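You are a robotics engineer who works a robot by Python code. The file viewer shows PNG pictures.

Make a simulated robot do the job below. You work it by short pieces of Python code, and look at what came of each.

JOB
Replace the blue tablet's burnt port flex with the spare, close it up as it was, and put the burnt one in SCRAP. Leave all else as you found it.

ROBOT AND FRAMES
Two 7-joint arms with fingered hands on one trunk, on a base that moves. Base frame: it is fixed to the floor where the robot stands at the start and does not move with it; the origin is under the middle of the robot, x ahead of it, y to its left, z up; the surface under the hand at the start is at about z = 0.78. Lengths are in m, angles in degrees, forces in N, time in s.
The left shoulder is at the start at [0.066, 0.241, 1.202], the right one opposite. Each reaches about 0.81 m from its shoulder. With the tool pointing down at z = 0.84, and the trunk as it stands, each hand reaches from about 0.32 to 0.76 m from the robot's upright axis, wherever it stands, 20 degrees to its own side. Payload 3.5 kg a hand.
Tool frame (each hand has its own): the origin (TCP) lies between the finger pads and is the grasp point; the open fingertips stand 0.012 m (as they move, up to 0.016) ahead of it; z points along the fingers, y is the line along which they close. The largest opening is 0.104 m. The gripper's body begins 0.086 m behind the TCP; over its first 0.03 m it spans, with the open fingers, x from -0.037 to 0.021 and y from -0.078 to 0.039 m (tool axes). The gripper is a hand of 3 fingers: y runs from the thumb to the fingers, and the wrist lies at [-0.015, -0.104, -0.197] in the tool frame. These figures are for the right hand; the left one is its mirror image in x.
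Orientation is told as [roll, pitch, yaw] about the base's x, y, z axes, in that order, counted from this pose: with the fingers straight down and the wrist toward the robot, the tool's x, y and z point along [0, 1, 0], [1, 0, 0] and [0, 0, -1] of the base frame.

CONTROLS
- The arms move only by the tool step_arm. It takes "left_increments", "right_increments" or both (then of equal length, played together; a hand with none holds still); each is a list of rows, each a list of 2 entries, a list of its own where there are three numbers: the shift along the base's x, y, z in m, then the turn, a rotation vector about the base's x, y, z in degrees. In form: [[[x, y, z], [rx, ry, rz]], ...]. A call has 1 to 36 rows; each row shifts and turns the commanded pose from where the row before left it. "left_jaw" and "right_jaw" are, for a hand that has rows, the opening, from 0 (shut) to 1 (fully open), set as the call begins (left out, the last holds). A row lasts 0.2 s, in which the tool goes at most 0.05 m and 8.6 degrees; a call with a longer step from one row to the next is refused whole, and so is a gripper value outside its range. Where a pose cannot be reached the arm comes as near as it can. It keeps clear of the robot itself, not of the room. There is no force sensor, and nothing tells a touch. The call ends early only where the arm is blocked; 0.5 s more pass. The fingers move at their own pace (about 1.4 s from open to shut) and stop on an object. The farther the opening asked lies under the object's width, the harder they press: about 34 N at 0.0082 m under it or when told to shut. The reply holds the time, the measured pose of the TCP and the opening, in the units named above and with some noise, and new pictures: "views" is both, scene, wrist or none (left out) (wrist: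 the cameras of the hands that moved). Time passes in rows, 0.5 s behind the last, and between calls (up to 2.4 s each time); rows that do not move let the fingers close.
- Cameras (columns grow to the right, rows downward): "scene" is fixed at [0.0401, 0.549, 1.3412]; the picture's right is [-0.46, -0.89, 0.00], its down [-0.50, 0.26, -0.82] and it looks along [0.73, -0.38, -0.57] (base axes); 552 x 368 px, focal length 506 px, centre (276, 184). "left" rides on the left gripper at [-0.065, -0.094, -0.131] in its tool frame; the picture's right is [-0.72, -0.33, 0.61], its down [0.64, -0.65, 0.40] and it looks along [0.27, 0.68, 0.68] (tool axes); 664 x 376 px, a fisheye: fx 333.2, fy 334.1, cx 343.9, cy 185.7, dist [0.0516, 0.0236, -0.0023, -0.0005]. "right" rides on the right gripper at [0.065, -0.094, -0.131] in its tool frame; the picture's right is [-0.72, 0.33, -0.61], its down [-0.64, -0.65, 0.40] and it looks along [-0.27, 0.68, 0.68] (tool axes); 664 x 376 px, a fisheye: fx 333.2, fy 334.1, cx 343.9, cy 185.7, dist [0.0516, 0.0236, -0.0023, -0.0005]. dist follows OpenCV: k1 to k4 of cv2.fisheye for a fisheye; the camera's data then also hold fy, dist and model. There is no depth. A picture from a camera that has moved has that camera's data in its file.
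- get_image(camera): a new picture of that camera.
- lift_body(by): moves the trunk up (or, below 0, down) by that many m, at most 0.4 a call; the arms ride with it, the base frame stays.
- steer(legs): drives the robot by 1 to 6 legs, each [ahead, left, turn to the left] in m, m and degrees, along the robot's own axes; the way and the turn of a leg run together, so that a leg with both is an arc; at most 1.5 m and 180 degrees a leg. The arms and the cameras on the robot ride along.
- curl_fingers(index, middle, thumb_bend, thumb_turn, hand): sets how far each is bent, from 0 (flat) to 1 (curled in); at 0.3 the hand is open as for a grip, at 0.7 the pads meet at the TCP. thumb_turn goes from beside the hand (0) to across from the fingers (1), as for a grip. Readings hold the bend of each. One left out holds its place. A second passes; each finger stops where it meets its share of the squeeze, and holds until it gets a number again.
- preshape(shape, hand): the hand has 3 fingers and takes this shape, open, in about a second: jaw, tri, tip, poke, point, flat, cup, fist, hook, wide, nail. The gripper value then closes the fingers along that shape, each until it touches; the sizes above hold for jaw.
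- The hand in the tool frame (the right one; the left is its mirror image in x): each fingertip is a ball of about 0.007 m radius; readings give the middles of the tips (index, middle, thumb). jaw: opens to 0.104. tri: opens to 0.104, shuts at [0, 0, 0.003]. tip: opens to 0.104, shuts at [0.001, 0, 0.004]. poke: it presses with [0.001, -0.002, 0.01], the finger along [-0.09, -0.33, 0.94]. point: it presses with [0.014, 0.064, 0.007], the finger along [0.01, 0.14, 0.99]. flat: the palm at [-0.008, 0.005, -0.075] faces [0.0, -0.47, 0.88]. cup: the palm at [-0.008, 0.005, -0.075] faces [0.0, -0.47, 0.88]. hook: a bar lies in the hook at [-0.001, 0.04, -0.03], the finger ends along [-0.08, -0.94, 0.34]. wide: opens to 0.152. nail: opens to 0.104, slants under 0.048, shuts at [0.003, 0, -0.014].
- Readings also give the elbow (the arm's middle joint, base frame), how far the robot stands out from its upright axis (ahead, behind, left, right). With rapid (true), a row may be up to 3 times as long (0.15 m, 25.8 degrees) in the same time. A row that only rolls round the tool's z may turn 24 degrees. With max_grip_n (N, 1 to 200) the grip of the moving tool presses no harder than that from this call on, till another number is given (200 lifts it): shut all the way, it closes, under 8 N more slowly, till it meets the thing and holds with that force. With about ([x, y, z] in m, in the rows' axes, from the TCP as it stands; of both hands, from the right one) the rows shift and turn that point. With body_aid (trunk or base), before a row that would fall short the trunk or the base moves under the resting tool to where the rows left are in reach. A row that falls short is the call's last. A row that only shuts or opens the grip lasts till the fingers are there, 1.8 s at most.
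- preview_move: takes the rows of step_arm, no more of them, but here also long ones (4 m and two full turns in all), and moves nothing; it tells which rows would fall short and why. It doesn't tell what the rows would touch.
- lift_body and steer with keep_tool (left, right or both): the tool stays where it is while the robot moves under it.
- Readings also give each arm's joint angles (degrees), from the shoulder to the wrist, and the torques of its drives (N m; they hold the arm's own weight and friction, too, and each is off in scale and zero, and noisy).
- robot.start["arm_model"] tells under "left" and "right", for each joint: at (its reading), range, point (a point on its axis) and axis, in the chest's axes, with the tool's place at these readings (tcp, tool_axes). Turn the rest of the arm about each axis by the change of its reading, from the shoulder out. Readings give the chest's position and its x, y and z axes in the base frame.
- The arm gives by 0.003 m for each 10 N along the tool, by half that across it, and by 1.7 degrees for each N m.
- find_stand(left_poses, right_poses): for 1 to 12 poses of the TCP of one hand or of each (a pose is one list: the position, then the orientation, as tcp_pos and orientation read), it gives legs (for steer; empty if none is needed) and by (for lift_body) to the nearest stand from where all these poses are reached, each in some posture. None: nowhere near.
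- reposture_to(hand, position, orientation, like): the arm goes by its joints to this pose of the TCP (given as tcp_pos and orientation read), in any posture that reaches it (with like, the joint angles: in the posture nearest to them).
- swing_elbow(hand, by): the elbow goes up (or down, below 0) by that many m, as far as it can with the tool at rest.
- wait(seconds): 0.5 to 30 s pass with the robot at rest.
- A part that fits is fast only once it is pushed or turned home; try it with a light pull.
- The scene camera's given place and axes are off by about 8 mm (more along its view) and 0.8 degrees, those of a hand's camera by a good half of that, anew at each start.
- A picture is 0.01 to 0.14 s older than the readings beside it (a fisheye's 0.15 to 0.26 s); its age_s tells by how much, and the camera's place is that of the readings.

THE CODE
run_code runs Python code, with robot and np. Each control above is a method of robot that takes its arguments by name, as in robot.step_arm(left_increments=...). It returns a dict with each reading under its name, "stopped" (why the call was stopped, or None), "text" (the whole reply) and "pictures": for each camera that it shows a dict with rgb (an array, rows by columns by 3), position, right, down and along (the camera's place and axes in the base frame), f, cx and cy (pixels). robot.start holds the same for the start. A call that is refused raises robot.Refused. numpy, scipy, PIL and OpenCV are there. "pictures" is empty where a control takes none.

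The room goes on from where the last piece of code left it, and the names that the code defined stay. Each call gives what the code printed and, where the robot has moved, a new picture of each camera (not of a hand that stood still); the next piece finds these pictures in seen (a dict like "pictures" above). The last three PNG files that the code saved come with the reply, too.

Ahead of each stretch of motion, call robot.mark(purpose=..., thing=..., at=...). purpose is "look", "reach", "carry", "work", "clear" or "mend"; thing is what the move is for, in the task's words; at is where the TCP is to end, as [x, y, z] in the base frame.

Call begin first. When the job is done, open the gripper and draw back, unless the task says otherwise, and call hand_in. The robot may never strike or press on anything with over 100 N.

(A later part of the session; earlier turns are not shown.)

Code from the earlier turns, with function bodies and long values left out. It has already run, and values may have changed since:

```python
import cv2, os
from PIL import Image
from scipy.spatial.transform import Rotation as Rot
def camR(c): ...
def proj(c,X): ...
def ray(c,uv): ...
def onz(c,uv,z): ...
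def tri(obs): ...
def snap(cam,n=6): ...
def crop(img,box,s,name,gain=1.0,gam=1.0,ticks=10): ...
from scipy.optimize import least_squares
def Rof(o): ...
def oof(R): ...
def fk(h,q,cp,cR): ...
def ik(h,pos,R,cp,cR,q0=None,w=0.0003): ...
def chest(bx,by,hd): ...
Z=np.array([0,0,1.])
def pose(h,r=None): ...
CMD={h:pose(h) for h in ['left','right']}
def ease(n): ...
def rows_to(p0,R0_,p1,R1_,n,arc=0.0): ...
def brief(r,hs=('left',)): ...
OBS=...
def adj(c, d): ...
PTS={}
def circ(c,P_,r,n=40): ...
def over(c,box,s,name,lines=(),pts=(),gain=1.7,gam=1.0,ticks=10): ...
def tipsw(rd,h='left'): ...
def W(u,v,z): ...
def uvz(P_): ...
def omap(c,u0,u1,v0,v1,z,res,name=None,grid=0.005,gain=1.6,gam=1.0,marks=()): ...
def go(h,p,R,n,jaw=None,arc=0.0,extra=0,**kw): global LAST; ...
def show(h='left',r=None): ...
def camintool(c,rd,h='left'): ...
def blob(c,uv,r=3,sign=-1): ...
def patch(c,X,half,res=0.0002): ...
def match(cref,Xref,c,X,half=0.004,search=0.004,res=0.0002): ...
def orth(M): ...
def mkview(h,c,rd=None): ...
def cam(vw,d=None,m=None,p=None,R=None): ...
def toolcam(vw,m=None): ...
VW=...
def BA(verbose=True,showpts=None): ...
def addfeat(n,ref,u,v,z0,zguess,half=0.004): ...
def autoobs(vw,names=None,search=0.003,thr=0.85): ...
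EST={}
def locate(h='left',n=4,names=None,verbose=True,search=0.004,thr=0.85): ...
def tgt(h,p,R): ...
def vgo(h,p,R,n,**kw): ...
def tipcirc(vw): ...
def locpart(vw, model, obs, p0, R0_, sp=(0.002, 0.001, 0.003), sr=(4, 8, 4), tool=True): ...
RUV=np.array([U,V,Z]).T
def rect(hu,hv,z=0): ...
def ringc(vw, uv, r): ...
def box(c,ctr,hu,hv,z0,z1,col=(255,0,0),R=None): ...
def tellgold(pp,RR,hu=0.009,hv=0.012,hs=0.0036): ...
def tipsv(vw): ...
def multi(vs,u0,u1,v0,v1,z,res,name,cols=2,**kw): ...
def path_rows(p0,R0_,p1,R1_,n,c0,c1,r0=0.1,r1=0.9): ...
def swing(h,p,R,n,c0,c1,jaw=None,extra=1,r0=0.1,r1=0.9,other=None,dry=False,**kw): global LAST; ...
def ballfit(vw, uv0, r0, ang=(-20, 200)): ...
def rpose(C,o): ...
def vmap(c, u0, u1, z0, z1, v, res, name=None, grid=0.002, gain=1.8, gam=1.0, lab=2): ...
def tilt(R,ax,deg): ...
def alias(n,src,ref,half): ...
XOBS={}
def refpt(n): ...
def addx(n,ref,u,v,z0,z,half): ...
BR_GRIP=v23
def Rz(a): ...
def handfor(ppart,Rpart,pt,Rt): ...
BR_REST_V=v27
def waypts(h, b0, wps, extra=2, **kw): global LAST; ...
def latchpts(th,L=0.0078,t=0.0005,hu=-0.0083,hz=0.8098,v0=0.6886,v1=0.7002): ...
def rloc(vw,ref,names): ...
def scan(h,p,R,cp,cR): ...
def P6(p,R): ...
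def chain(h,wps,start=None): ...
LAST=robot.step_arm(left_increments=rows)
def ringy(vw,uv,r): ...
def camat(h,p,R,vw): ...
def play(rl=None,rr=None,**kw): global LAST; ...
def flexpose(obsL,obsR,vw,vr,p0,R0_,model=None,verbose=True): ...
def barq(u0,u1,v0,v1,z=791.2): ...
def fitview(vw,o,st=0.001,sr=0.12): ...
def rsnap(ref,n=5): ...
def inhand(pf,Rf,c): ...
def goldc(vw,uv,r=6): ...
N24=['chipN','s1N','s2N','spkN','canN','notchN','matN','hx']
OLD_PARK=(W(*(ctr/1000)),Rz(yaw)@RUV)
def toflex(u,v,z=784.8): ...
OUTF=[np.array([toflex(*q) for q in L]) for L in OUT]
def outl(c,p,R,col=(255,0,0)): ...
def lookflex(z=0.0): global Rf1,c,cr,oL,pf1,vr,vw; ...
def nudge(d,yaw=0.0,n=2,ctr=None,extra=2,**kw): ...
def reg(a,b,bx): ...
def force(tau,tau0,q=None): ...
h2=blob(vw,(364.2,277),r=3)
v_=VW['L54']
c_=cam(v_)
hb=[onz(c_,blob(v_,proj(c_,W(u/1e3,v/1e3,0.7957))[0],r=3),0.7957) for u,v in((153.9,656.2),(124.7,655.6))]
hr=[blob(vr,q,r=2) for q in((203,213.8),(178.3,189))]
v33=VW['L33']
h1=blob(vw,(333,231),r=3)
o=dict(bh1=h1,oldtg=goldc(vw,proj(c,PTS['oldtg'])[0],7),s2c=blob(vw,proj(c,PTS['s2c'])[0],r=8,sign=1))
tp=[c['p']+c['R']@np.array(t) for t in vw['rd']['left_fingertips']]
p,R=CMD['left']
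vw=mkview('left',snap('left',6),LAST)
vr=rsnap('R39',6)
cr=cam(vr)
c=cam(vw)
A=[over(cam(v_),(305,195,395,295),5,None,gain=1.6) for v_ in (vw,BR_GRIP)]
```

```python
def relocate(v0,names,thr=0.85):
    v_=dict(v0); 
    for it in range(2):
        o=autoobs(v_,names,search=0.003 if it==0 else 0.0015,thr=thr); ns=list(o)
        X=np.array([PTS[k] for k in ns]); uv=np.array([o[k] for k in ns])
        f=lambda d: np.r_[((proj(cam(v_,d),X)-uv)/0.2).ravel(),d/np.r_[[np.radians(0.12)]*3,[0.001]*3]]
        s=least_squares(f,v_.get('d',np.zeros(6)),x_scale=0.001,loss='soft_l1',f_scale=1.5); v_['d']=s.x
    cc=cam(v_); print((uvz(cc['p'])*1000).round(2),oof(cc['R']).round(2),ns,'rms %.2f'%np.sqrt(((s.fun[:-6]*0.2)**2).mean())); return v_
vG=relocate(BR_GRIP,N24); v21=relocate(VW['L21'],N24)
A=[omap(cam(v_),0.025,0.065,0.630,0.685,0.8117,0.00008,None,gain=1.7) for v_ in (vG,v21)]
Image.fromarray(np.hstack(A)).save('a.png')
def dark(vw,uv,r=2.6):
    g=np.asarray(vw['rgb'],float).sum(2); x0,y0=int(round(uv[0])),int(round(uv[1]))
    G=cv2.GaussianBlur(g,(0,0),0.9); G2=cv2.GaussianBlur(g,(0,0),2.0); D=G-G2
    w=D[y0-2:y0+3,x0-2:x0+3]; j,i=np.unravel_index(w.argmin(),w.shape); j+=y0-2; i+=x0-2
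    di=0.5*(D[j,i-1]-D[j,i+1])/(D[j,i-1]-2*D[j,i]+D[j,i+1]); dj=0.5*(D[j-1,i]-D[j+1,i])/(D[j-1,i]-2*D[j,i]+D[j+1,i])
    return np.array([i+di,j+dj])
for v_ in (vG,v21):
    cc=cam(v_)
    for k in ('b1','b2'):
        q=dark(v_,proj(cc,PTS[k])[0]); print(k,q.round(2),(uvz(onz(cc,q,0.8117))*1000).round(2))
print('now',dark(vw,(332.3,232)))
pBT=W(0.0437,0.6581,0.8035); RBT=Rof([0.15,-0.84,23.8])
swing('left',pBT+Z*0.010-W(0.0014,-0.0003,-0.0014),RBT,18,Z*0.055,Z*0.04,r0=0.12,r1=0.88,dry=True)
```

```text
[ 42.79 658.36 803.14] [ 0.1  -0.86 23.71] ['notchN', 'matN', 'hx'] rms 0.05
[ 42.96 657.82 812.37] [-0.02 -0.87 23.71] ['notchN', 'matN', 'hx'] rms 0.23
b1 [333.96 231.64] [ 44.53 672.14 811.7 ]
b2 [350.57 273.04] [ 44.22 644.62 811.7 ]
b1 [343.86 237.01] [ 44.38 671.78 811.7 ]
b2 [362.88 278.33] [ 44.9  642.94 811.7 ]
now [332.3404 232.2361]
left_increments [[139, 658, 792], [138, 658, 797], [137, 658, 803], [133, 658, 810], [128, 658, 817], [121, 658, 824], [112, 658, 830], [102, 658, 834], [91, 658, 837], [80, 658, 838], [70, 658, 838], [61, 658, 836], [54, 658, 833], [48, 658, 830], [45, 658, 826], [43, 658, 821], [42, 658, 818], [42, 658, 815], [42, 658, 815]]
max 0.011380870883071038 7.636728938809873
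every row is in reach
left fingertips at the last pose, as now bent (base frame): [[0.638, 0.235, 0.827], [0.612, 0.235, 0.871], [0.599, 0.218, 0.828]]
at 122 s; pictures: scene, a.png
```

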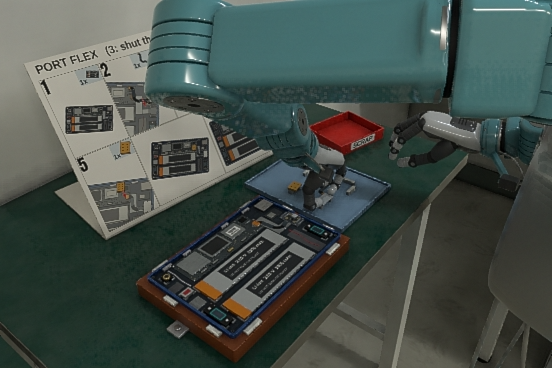

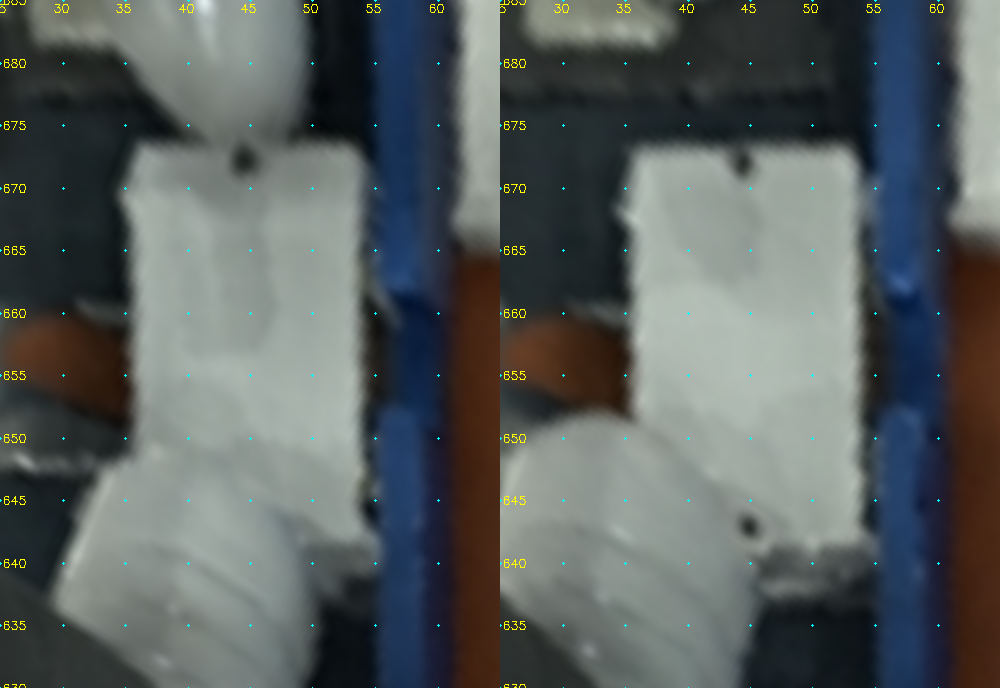

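```python
BRH=W(0.04465,0.6575,0.8117); RBRH=Rz(0.7)@RUV
robot.mark(purpose='carry',thing='port bracket',at=pBT.tolist())
r=swing('left',pBT+Z*0.009-W(0.0014,-0.0003,-0.0014),RBT,20,Z*0.055,Z*0.04,r0=0.12,r1=0.88,extra=2)
print(LAST['left_joint angles'])
N24c=['chipN','s1N','s2N','spkN','canN','notchN','matN','hx']
vw=locate('left',names=N24c,n=6); c=cam(vw); print(list(vw['obs']),tipsv(vw)); VW['L60']=vw
TAU0=np.array(vw['rd']['left_joint torques'])
vr=rsnap('R39',6); cr=cam(vr)
def brout(c,p,R,col=(255,0,0)): return [(proj(c,p+rect(0.009,0.01615)@R.T),col)]
over(c,(305,195,395,295),10,'b.png',gain=1.7,lines=brout(c,BRH+Z*0.009,RBRH),pts=[(proj(c,BRH+Z*0.009+RBRH@[0,0.0145,0])[0],(255,0,0))])
over(cr,(95,60,175,135),12,'c.png',gain=1.6,lines=brout(cr,BRH+Z*0.009,RBRH));
```

```text
t 126.4 stop None left uvz [ 42.4 659.7 813.8] cmd [ 42.3 658.4 813.9] [0.5, -1.1, 23.6] w 0.0262
   tips [[-1.8, 19.7, -13.9], [-2.6, -22.0, -15.0]] bend [0.71, 1.0, 0.5, 1.0] tau [4.86, 3.7, 5.17, 2.14, -0.42, -0.02, 0.0]
[62.3, 59.5, -93.5, 126.0, 16.4, -81.6, 103.9]
few marks ['matN', 'hx']
left vis uvz [ 42.43 659.46 813.24] [ 0.42 -1.09 23.59] vis-cmd [ 0.13  1.06 -0.66] n 2 rms 0.00
['matN', 'hx'] [array([ 44.5, 678.9, 827.5]), array([ 34.5, 655.3, 871.9]), array([ 45. , 637.2, 827.8])]
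at 126 s; pictures: scene, left, b.png, c.png
```

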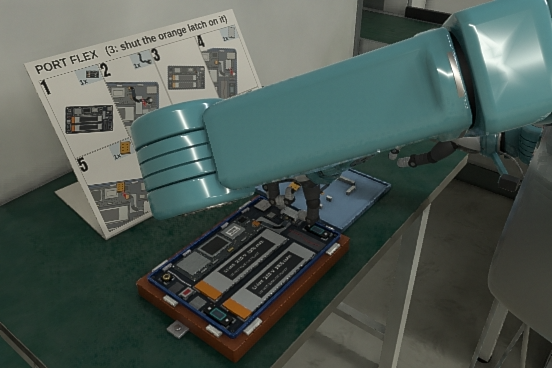

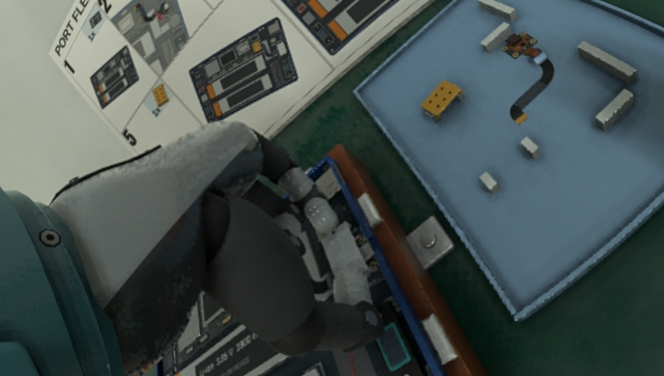

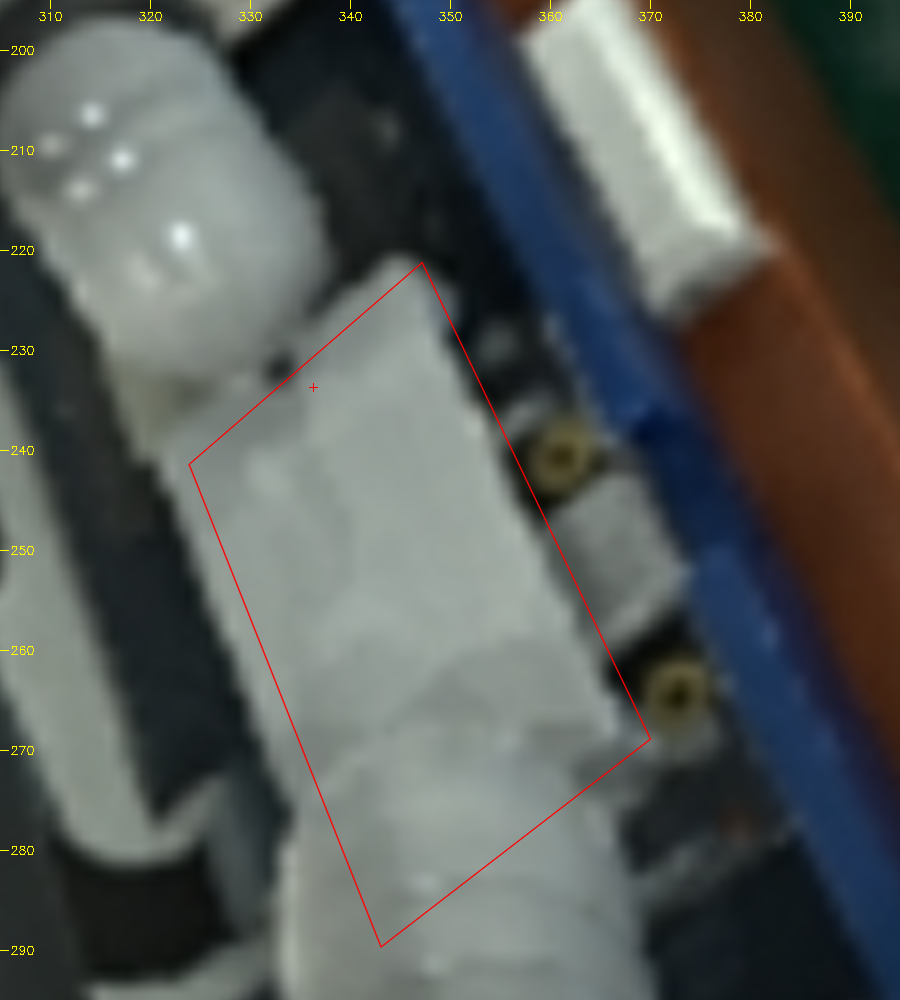

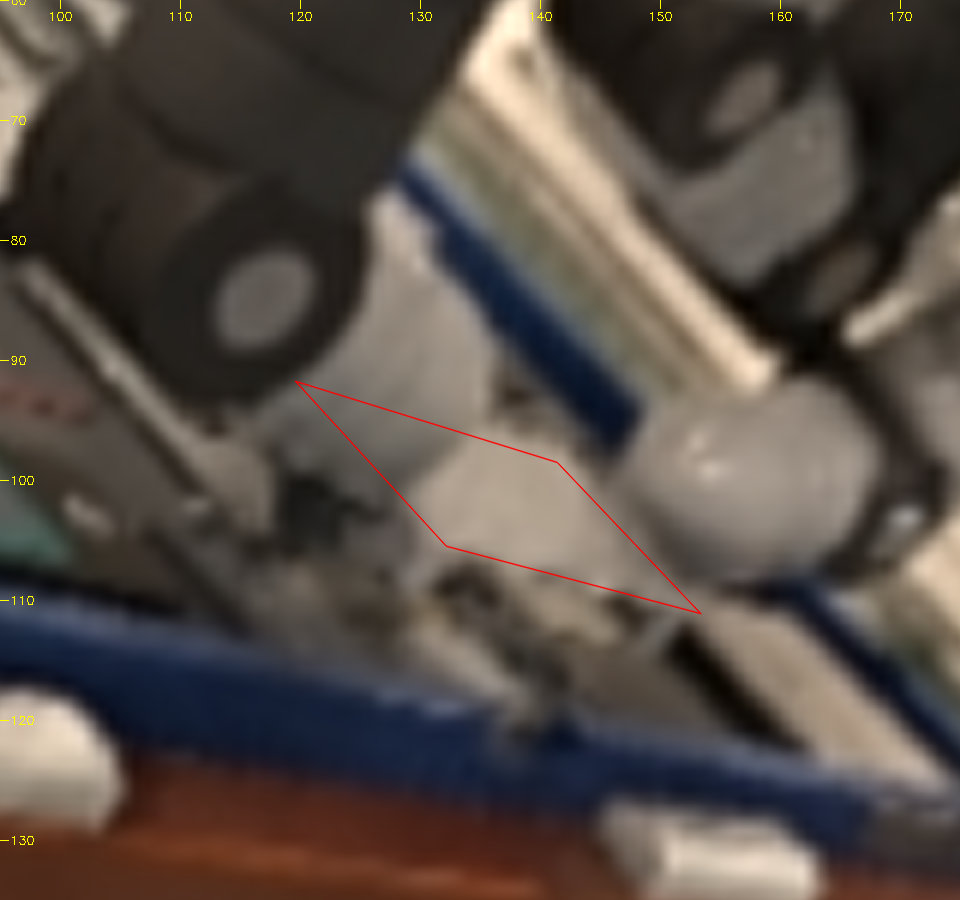

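```python
VW['LG']=vG; OBS['LG']={}; VW['L21n']=v21
cG=cam(vG)
omap(cG,0.03,0.165,0.575,0.74,0.806,0.0002,'a.png',grid=0.01,gain=1.7)
new=dict(clA1=(64,690,0.808,0.005),clA2=(64,669,0.808,0.005),clB1=(64,608,0.808,0.005),rcG=(124.4,655.1,0.7913,0.006),rdG=(153.4,654.8,0.7913,0.006),spkG=(46,597,0.8107,0.005),matG=(98,592,0.791,0.006),hxG=(139,722,0.7957,0.008),ntG=(57.5,662,0.8104,0.003))
for k,(u,v,z,hf) in new.items(): addx(k,'LG',u,v,z,z,hf)
for k in new:
    ob=[(cG,XOBS[k][1])]
    for nm in ('L33','L55','L58','L35','L37'):
        o=autoobs(VW[nm],[k],search=0.003,thr=0.8)
        if k in o: ob.append((cam(VW[nm]),o[k]))
    if len(ob)>2:
        X,e=tri(ob); print(k,len(ob),(uvz(X)*1000).round(1),np.abs(e).max())
    else: print(k,'few',len(ob))
```

```text
clA1 6 [ 63.4 691.4 806.3] 0.5
clA2 6 [ 63.  671.3 804.8] 0.8
clB1 6 [ 63.6 608.3 806.6] 0.9
rcG few 1
rdG few 1
spkG few 1
matG 4 [ 98.  592.  791.3] 0.1
hxG 6 [139.1 722.6 795.1] 0.3
ntG 3 [ 57.6 661.6 810.7] 0.4
at 126 s; pictures: a.png
```

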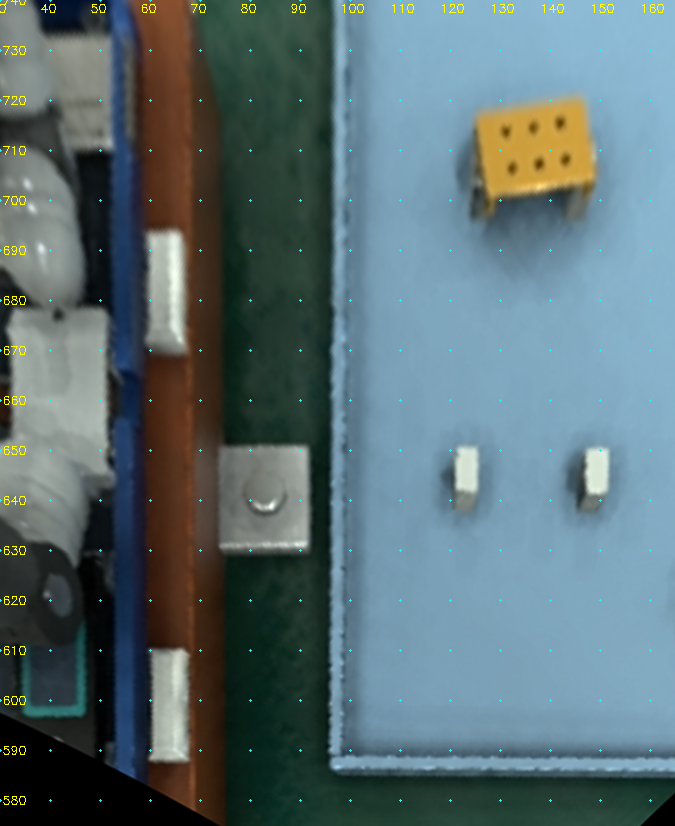

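```python
for k,z in dict(clA1=0.8063,clA2=0.8050,clB1=0.8066,hxG=0.7955).items(): PTS[k]=onz(cG,XOBS[k][1],z)
G24=['clA1','clA2','clB1','rcG','rdG','spkG','matG','hxG','ntG']
vw=locate('left',names=G24,n=6); c=cam(vw); print(list(vw['obs']),tipsv(vw)); VW['L60']=vw
def edgepts(vw,a,b,n=8,w=3.0,sign=1):
    # sub-pixel edge along the segment a-b (bright on the left of a->b when sign=1)
    from scipy.ndimage import map_coordinates
    g=np.asarray(vw['rgb'],float).mean(2); a=np.array(a,float); b=np.array(b,float); t=(b-a)/np.linalg.norm(b-a); nn=np.array([-t[1],t[0]]); out=[]
    s=np.arange(-w,w+0.01,0.1)
    for f in np.linspace(0,1,n):
        pr=np.mean([map_coordinates(g,((a+(b-a)*f+t*dt)[:,None]+nn[:,None]*s)[::-1],order=3) for dt in(-1.5,-0.75,0,0.75,1.5)],0)
        d=np.abs(np.gradient(pr)); d=np.clip(d-0.5*d.max(),0,None); out.append(a+(b-a)*f+nn*(d*s).sum()/d.sum())
    return np.array(out)
def brpose(vw,p0,R0_,tool=True,zsig=0.0004,tsig=1.0,verbose=True,near=True):
    cc=toolcam(vw) if tool else cam(vw); p,R=p0,R0_
    segs=[((0.009,0.012),(0.009,-0.013)),((-0.009,0.010),(-0.009,-0.004)),((0.003,0.01615),(0.007,0.01615))]
    for it in range(2):
        E=[edgepts(vw,proj(cc,p+R@[*a,0])[0],proj(cc,p+R@[*b,0])[0],n=(8,5,3)[i],w=3 if it==0 else 2) for i,(a,b) in enumerate(segs)]
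        h=dark(vw,proj(cc,p+R@[0,0.0145,0])[0])
        def f(d):
            R=Rot.from_rotvec(d[:3]).as_matrix()@R0_; p=p0+d[3:]; r=[]
            for (a,b),e in zip(segs,E):
                A,B=proj(cc,p+np.array([[*a,0],[*b,0]])@R.T); t=(B-A)/np.linalg.norm(B-A); r+=list(((e-A)@[-t[1],t[0]])/0.4)
            r+=list((proj(cc,p+R@[0,0.0145,0])[0]-h)/0.25)
            return np.r_[r,d[:2]/np.radians(tsig),d[2]/0.1,d[3:5]/0.005,d[5]/zsig]
        s=least_squares(f,np.zeros(6),x_scale=0.001,loss='soft_l1'); d=s.x; R=Rot.from_rotvec(d[:3]).as_matrix()@R0_; p=p0+d[3:]
    if verbose: print('bracket',((p if tool else uvz(p))*1000).round(2),'drot',(np.degrees(d[:3]) if tool else uvz(np.degrees(d[:3]))).round(2),'res',(s.fun[:18]*0.4).round(1))
    return p,R
ptG=cG['R'].T@(BRH-cG['p']); RtG=cG['R'].T@RBRH
pg,Rg=brpose(vG,ptG,RtG); print(ptG*1000)
pn,Rn=brpose(vw,ptG+[0.0009,0,0],RtG)
pbr=c['p']+c['R']@pn; Rbr=c['R']@Rn; print((uvz(pbr)*1000).round(2),uvz(np.degrees(Rot.from_matrix(Rbr@RBRH.T).as_rotvec())).round(2))
over(c,(305,195,395,295),10,'b.png',gain=1.7,lines=brout(c,pbr,Rbr))
over(cr,(95,60,175,135),12,'c.png',gain=1.6,lines=brout(cr,pbr,Rbr)+brout(cr,pbr-Z*0.0045,Rbr,(0,255,0)));
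```

```text
left vis uvz [ 43.11 658.8  812.46] [ 0.35 -1.07 23.68] vis-cmd [ 0.81  0.4  -1.44] n 7 rms 0.18
['clA1', 'clA2', 'clB1', 'rcG', 'rdG', 'matG', 'hxG'] [array([ 45.1, 678.2, 826.7]), array([ 35.1, 654.7, 871.1]), array([ 45.7, 636.5, 827. ])]
bracket [-1.96 -0.8  -8.65] drot [-0.08  1.22  0.15] res [-0.3  0.1  0.1 -0.2 -0.2  0.1 -0.2  0.2  0.5  0.1 -0.1  0.1 -0.1  0.7  0.   0.   0.2  0.2]
[-1.8488 -0.7253 -8.5734]
bracket [-1.47 -0.65 -8.74] drot [-0.06  5.31  0.48] res [-0.8 -0.1 -0.5 -0.   0.1  0.2 -0.  -0.2  0.1  0.   0.1  0.1  0.2  0.2  0.   0.   0.6  0. ]
[ 44.63 657.98 821.18] [ 0.3   5.57 -0.43]
at 126 s; pictures: b.png, c.png
```

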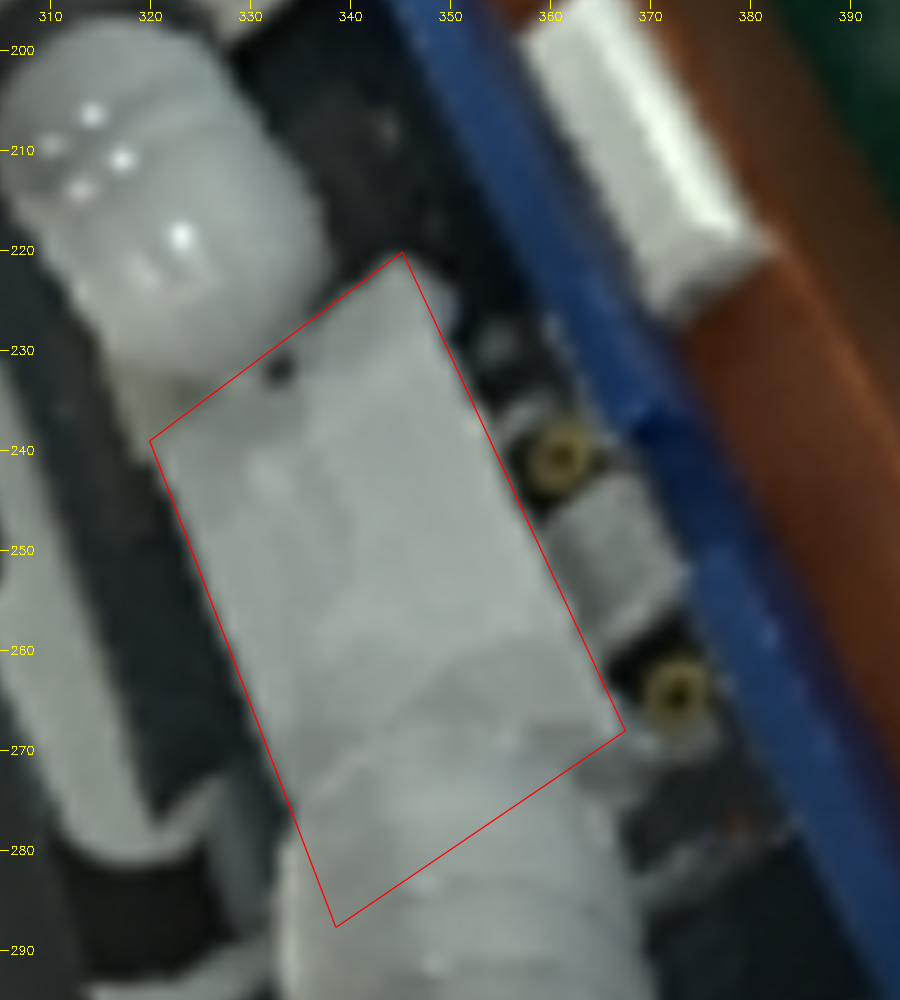

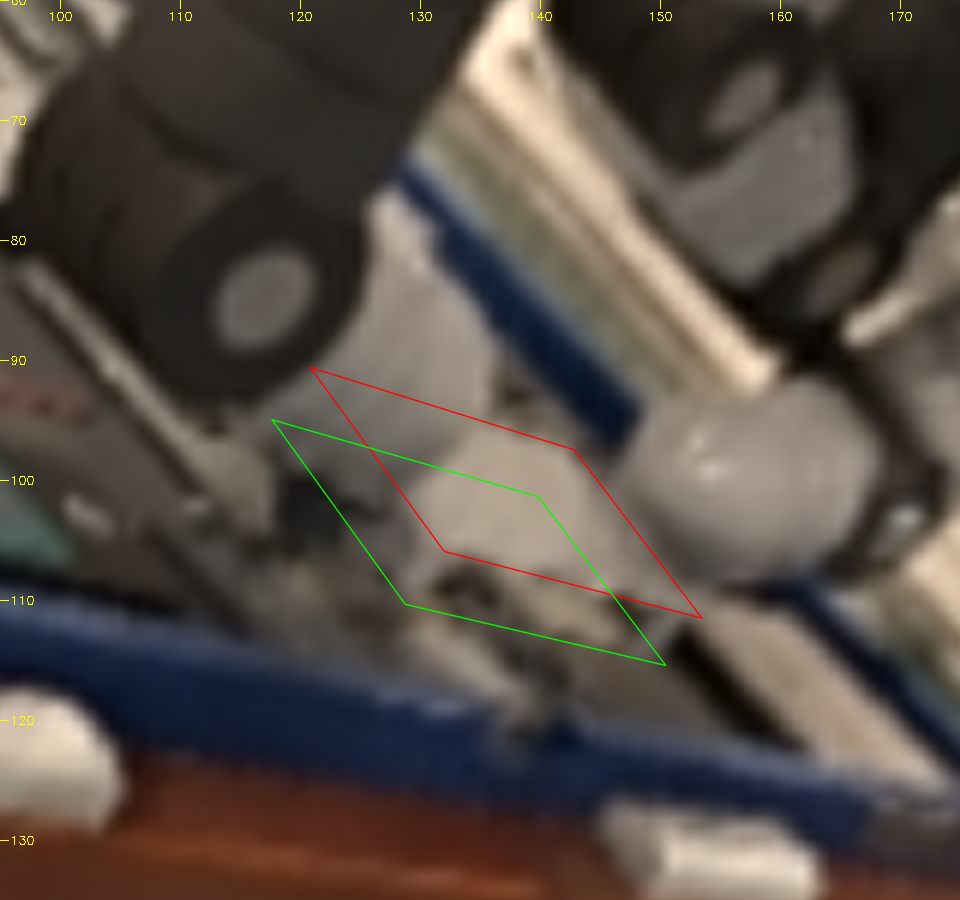

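```python
def unbias(pn,Rn): return pn-(pg-ptG), (Rg@RtG.T).T@Rn
pb,Rb=unbias(pn,Rn)
pT,RT_=handfor(BRH+Z*0.0032,RBRH,pb,Rb); print((uvz(pT)*1000).round(2),oof(RT_).round(2))
robot.mark(purpose='carry',thing='port bracket',at=(pT-Z*0.0032).tolist())
r=vgo('left',pT,RT_,4,extra=2)
def lookbr():
    global vw,c,vr,cr,pn,Rn,pbr,Rbr
    vw=locate('left',names=G24,n=6); c=cam(vw); print(list(vw['obs']),tipsv(vw))
    pn,Rn=brpose(vw,pn,Rn,tsig=2.0); pb,Rb=unbias(pn,Rn)
    pbr=c['p']+c['R']@pb; Rbr=c['R']@Rb; print('off home',(uvz(pbr-BRH)*1000).round(2),uvz(np.degrees(Rot.from_matrix(Rbr@RBRH.T).as_rotvec())).round(2),'force',force(vw['rd']['left_joint torques'],TAU0))
    vr=rsnap('R39',6); cr=cam(vr)
    A=[omap(cam(v_),0.028,0.062,0.632,0.682,0.8117,0.00007,None,gain=1.8) for v_ in (vw,vG)]
    Image.fromarray(np.hstack(A)).save('b.png')
    over(cr,(95,70,175,135),12,'c.png',gain=1.6,lines=brout(cr,pbr,Rbr)+brout(cr,BRH,RBRH,(0,255,0)));
lookbr()
```

```text
[ 43.89 658.2  806.18] [-3.99 -0.86 24.04]
t 127.7 stop None left uvz [ 43.1 657.8 806.1] cmd [ 43.1 657.8 807.6] [-3.9, -0.8, 24.0] w 0.0262
   tips [[-1.8, 19.7, -13.9], [-2.6, -22.0, -15.0]] bend [0.71, 1.0, 0.5, 1.0] tau [5.07, 4.7, 5.01, 2.09, -0.42, -0.21, -0.04]
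left vis uvz [ 43.97 658.06 805.65] [-3.95 -0.71 24.19] vis-cmd [ 0.89  0.26 -1.97] n 7 rms 0.11
['clA1', 'clA2', 'clB1', 'rcG', 'rdG', 'matG', 'hxG'] [array([ 44.7, 677.6, 819.9]), array([ 31.7, 654.2, 863.6]), array([ 45.6, 635.9, 820.5])]
bracket [-1.49 -0.58 -8.74] drot [ 0.21  0.95 -0.53] res [ 0.  -0.  -0.4  0.2  0.1  0.8 -0.3 -0.2 -0.1 -0.   0.   0.   0.1  0.3  0.1 -0.   0.2  0.2]
off home [ 0.1  -0.05  2.68] [-0.4   0.97  0.67] force [ 1.5  0.4 -1.2]
at 128 s; pictures: scene, left, b.png, c.png
```

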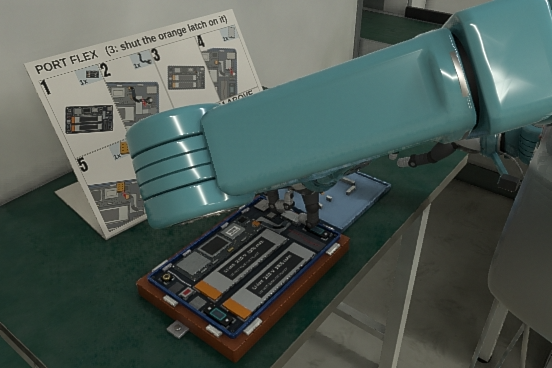

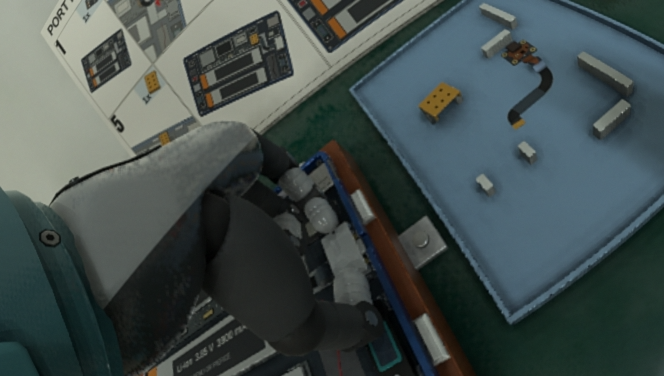

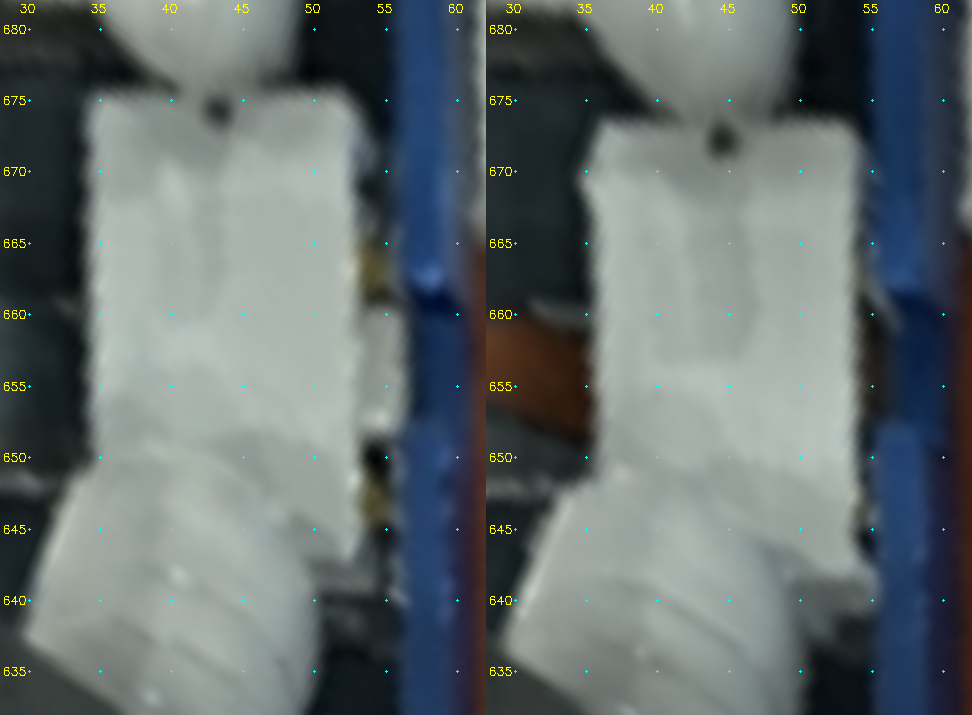

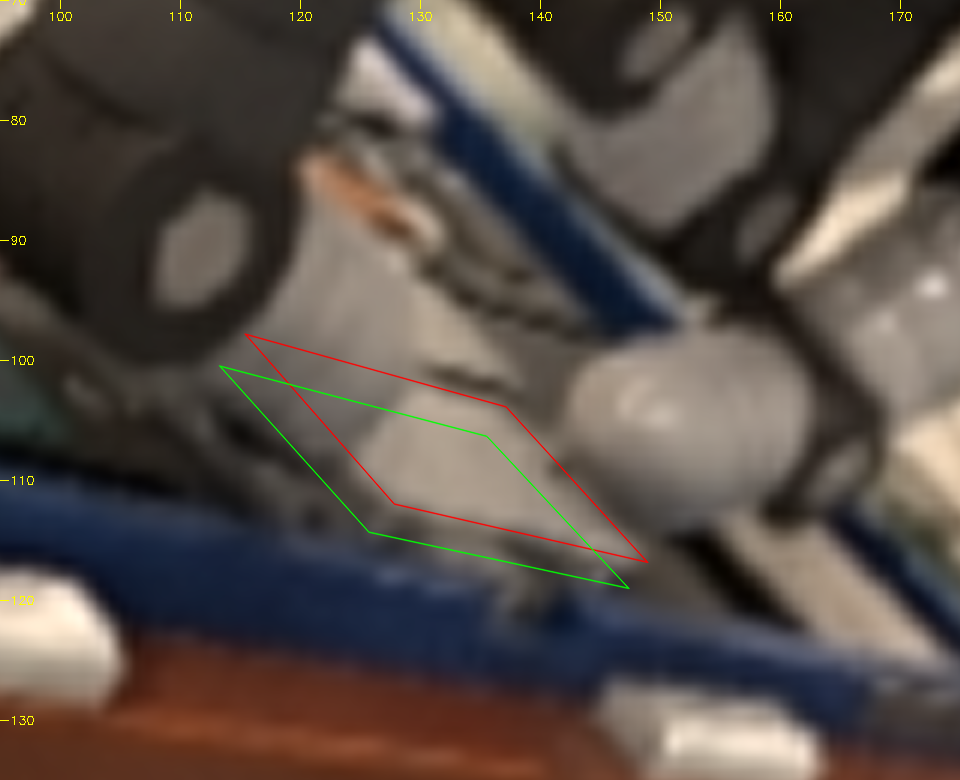

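```python
r=nudge((-0.1,0,-3.3),yaw=-0.3,n=4,ctr=BRH)
lookbr(); VW['L61']=vw
```

```text
t 129.0 stop None left uvz [ 43.5 657.9 805.8] cmd [ 43.  657.8 804.3] [-3.9, -0.8, 24.1] w 0.0263
   tips [[-1.8, 19.7, -13.9], [-2.6, -22.0, -15.0]] bend [0.71, 1.0, 0.5, 1.0] tau [4.4, 4.31, 3.87, 1.87, -0.19, -0.14, -0.01]
left vis uvz [ 44.27 658.37 803.83] [-4.   -0.79 24.19] vis-cmd [ 1.29  0.56 -0.48] n 7 rms 0.15
['clA1', 'clA2', 'clB1', 'rcG', 'rdG', 'matG', 'hxG'] [array([ 45. , 677.9, 818.1]), array([ 31.9, 654.4, 861.8]), array([ 45.9, 636.2, 818.7])]
bracket [-1.54 -0.54 -8.77] drot [ 0.15  1.36 -0.15] res [ 0.1  0.  -0.1 -0.9 -1.9  0.6  0.1  0.  -0.  -0.1  0.1  0.1  0.1  0.4  0.1 -0.1  0.3  0.1]
off home [0.44 0.28 0.9 ] [-0.48  2.29  0.82] force [0.7 0.2 2.2]
at 129 s; pictures: scene, b.png, c.png
```

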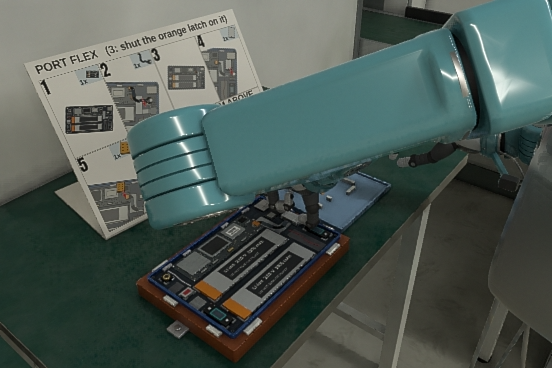

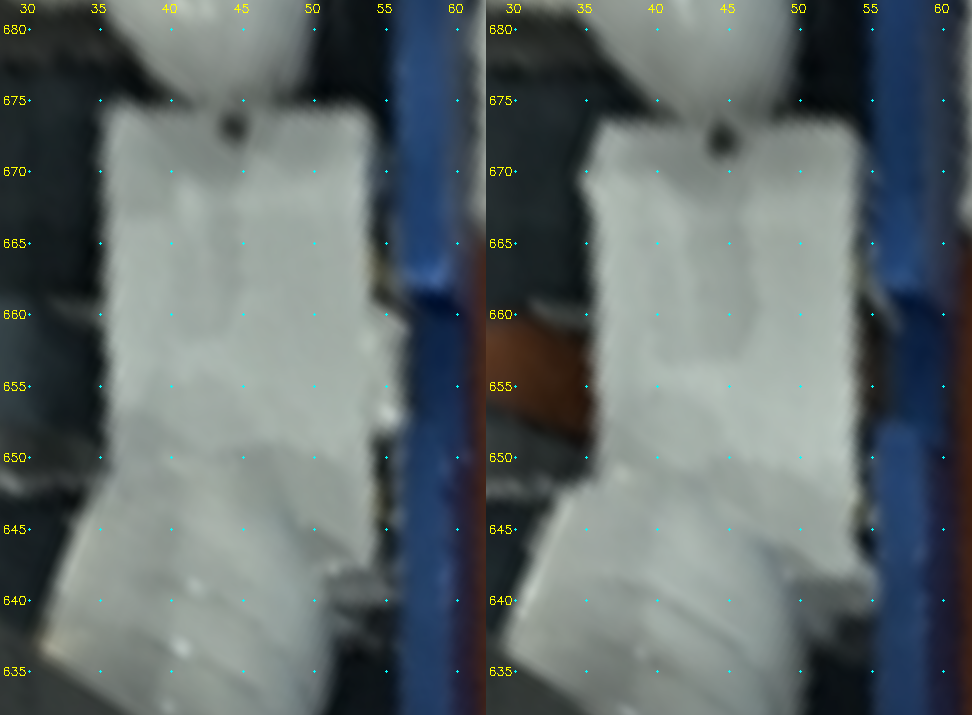

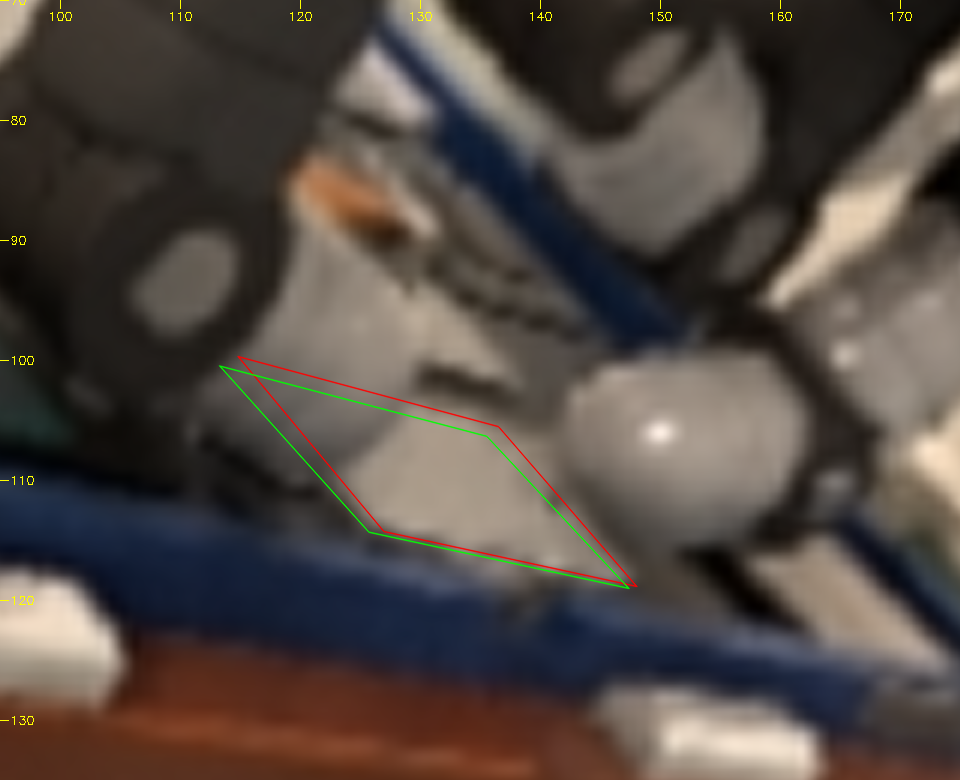

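```python
robot.mark(purpose='work',thing='port bracket',at=(EST['left'][0]-Z*0.001).tolist())
r=nudge((-0.5,-0.4,-5.0),yaw=-0.2,n=5,ctr=BRH)
lookbr(); VW['L62']=vw
```

```text
t 130.7 stop None left uvz [ 43.4 658.5 803. ] cmd [ 42.5 657.4 799.3] [-4.2, -1.0, 23.6] w 0.0271
   tips [[-2.6, 19.9, -13.5], [-2.6, -22.0, -15.0]] bend [0.71, 1.0, 0.5, 1.0] tau [2.69, 4.65, 1.67, 0.75, 0.45, -0.09, -0.07]
left vis uvz [ 44.36 657.9  802.22] [-4.13 -0.99 23.66] vis-cmd [1.87 0.49 2.9 ] n 7 rms 0.15
['clA1', 'clA2', 'clB1', 'rcG', 'rdG', 'matG', 'hxG'] [array([ 46.1, 677.6, 816.2]), array([ 31.8, 653.9, 860.1]), array([ 45.7, 635.6, 817. ])]
bracket [-1.39  0.17 -8.8 ] drot [-0.15  0.08  0.28] res [ 0.1  0.1  0.  -1.8 -1.8  0.2  0.1  0.3  0.8  0.1 -0.  -0.1 -0.1  0.2 -0.  -0.2 -0.1  0. ]
off home [ 0.36  0.49 -0.68] [-0.09  2.24  0.03] force [ 0.8 -0.3  9.2]
at 131 s; pictures: scene, b.png, c.png
```

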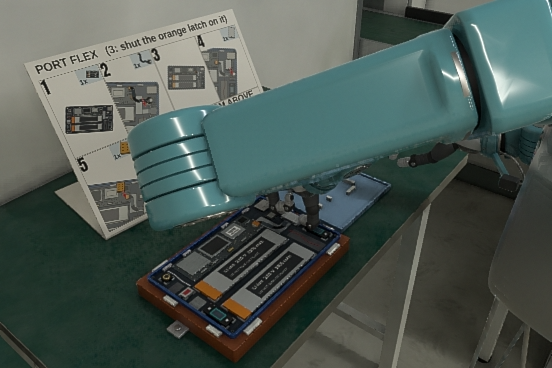

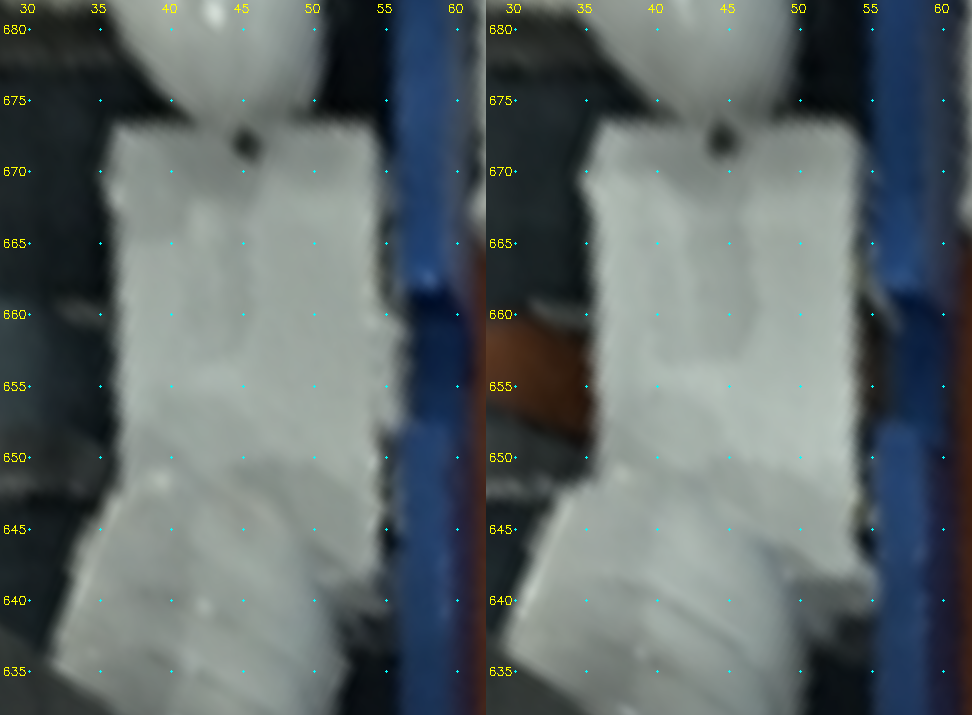

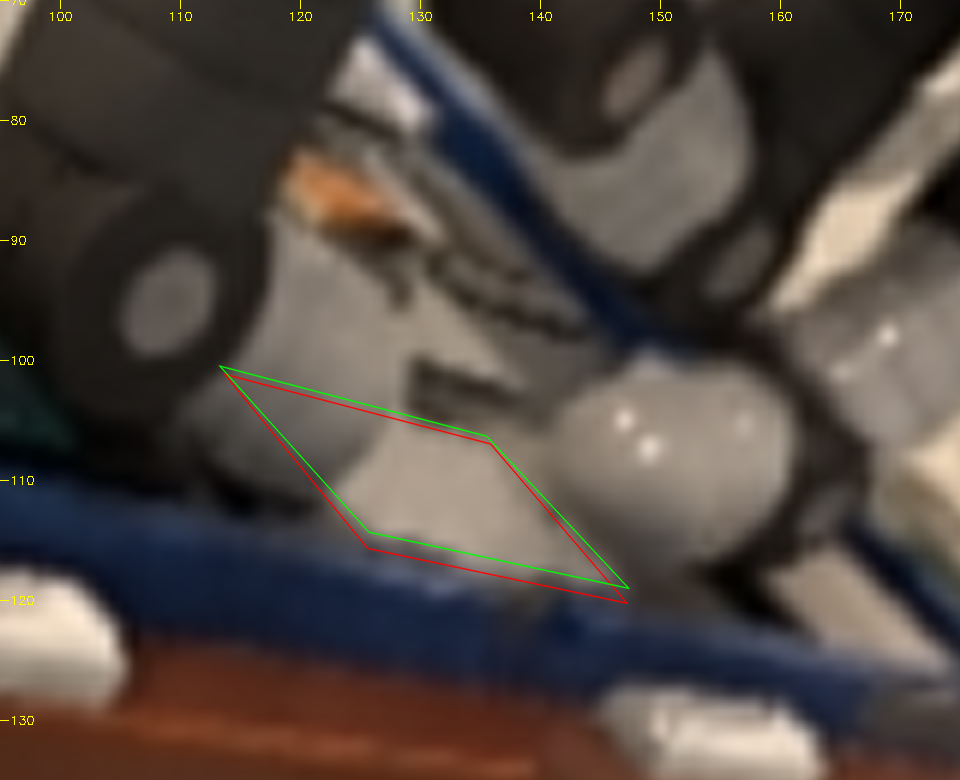

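```python
r=nudge((-0.4,0,-2.5),n=3,ctr=BRH,extra=1)
print(force(LAST['left_joint torques'],TAU0))
robot.mark(purpose='work',thing='port bracket',at=W(0.044,0.658,0.804).tolist())
r=nudge((0.4,0.1,9.3),n=6,ctr=BRH)
lookbr(); VW['L63']=vw
for nm in ['L61','L62','L63']: print(nm,'index',reg(VW['L60'],VW[nm],(308,200,336,228)),'thumb',reg(VW['L60'],VW[nm],(334,280,368,305)),dark(VW[nm],(333,232)).round(2))
```

```text
t 131.6 stop None left uvz [ 43.4 658.5 802.9] cmd [ 42.1 657.4 796.8] [-4.1, -1.0, 23.6] w 0.0273
   tips [[-1.8, 21.3, -14.1], [-2.6, -22.0, -15.0]] bend [0.71, 1.0, 0.5, 1.0] tau [1.76, 5.68, 0.38, -0.2, 0.74, -0.38, -0.2]
[ 2.7 -0.6 12. ]
t 133.3 stop None left uvz [ 43.7 657.9 803.7] cmd [ 42.5 657.5 806.1] [-3.8, -0.7, 23.6] w 0.0261
   tips [[-2.0, 20.1, -12.4], [-2.6, -22.0, -15.0]] bend [0.71, 1.0, 0.5, 1.0] tau [4.53, 5.72, 4.05, 2.15, -0.16, -0.56, -0.05]
left vis uvz [ 43.59 657.38 804.05] [-3.91 -0.77 23.74] vis-cmd [ 1.11 -0.13 -2.06] n 7 rms 0.10
['clA1', 'clA2', 'clB1', 'rcG', 'rdG', 'matG', 'hxG'] [array([ 44.8, 677.3, 816.8]), array([ 31.3, 653.6, 862. ]), array([ 45.1, 635.2, 818.9])]
bracket [-1.53 -0.46 -8.75] drot [ 0.07 -3.04 -0.38] res [-0.1 -0.1 -0.6  0.4  0.7  0.2 -0.1 -0.1  0.  -0.1 -0.1 -0.2 -0.   0.3  0.1 -0.4  0.1 -0. ]
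off home [-0.23 -0.62  1.09] [-0.44 -0.58  0.44] force [ 3.3  1.7 -1.3]
L61 index (np.float64(-0.22), np.float64(0.27), 0.91) thumb (np.float64(-0.06), np.float64(0.2), 0.98) [333.   231.92]
L62 index (np.float64(-1.0), np.float64(-0.81), 0.93) thumb (np.float64(0.01), np.float64(-0.07), 0.98) [332.66 231.03]
L63 index (np.float64(-0.3), np.float64(0.39), 0.9) thumb (np.float64(-0.91), np.float64(0.68), 0.98) [333.02 231.93]
at 133 s; pictures: scene, b.png, c.png
```

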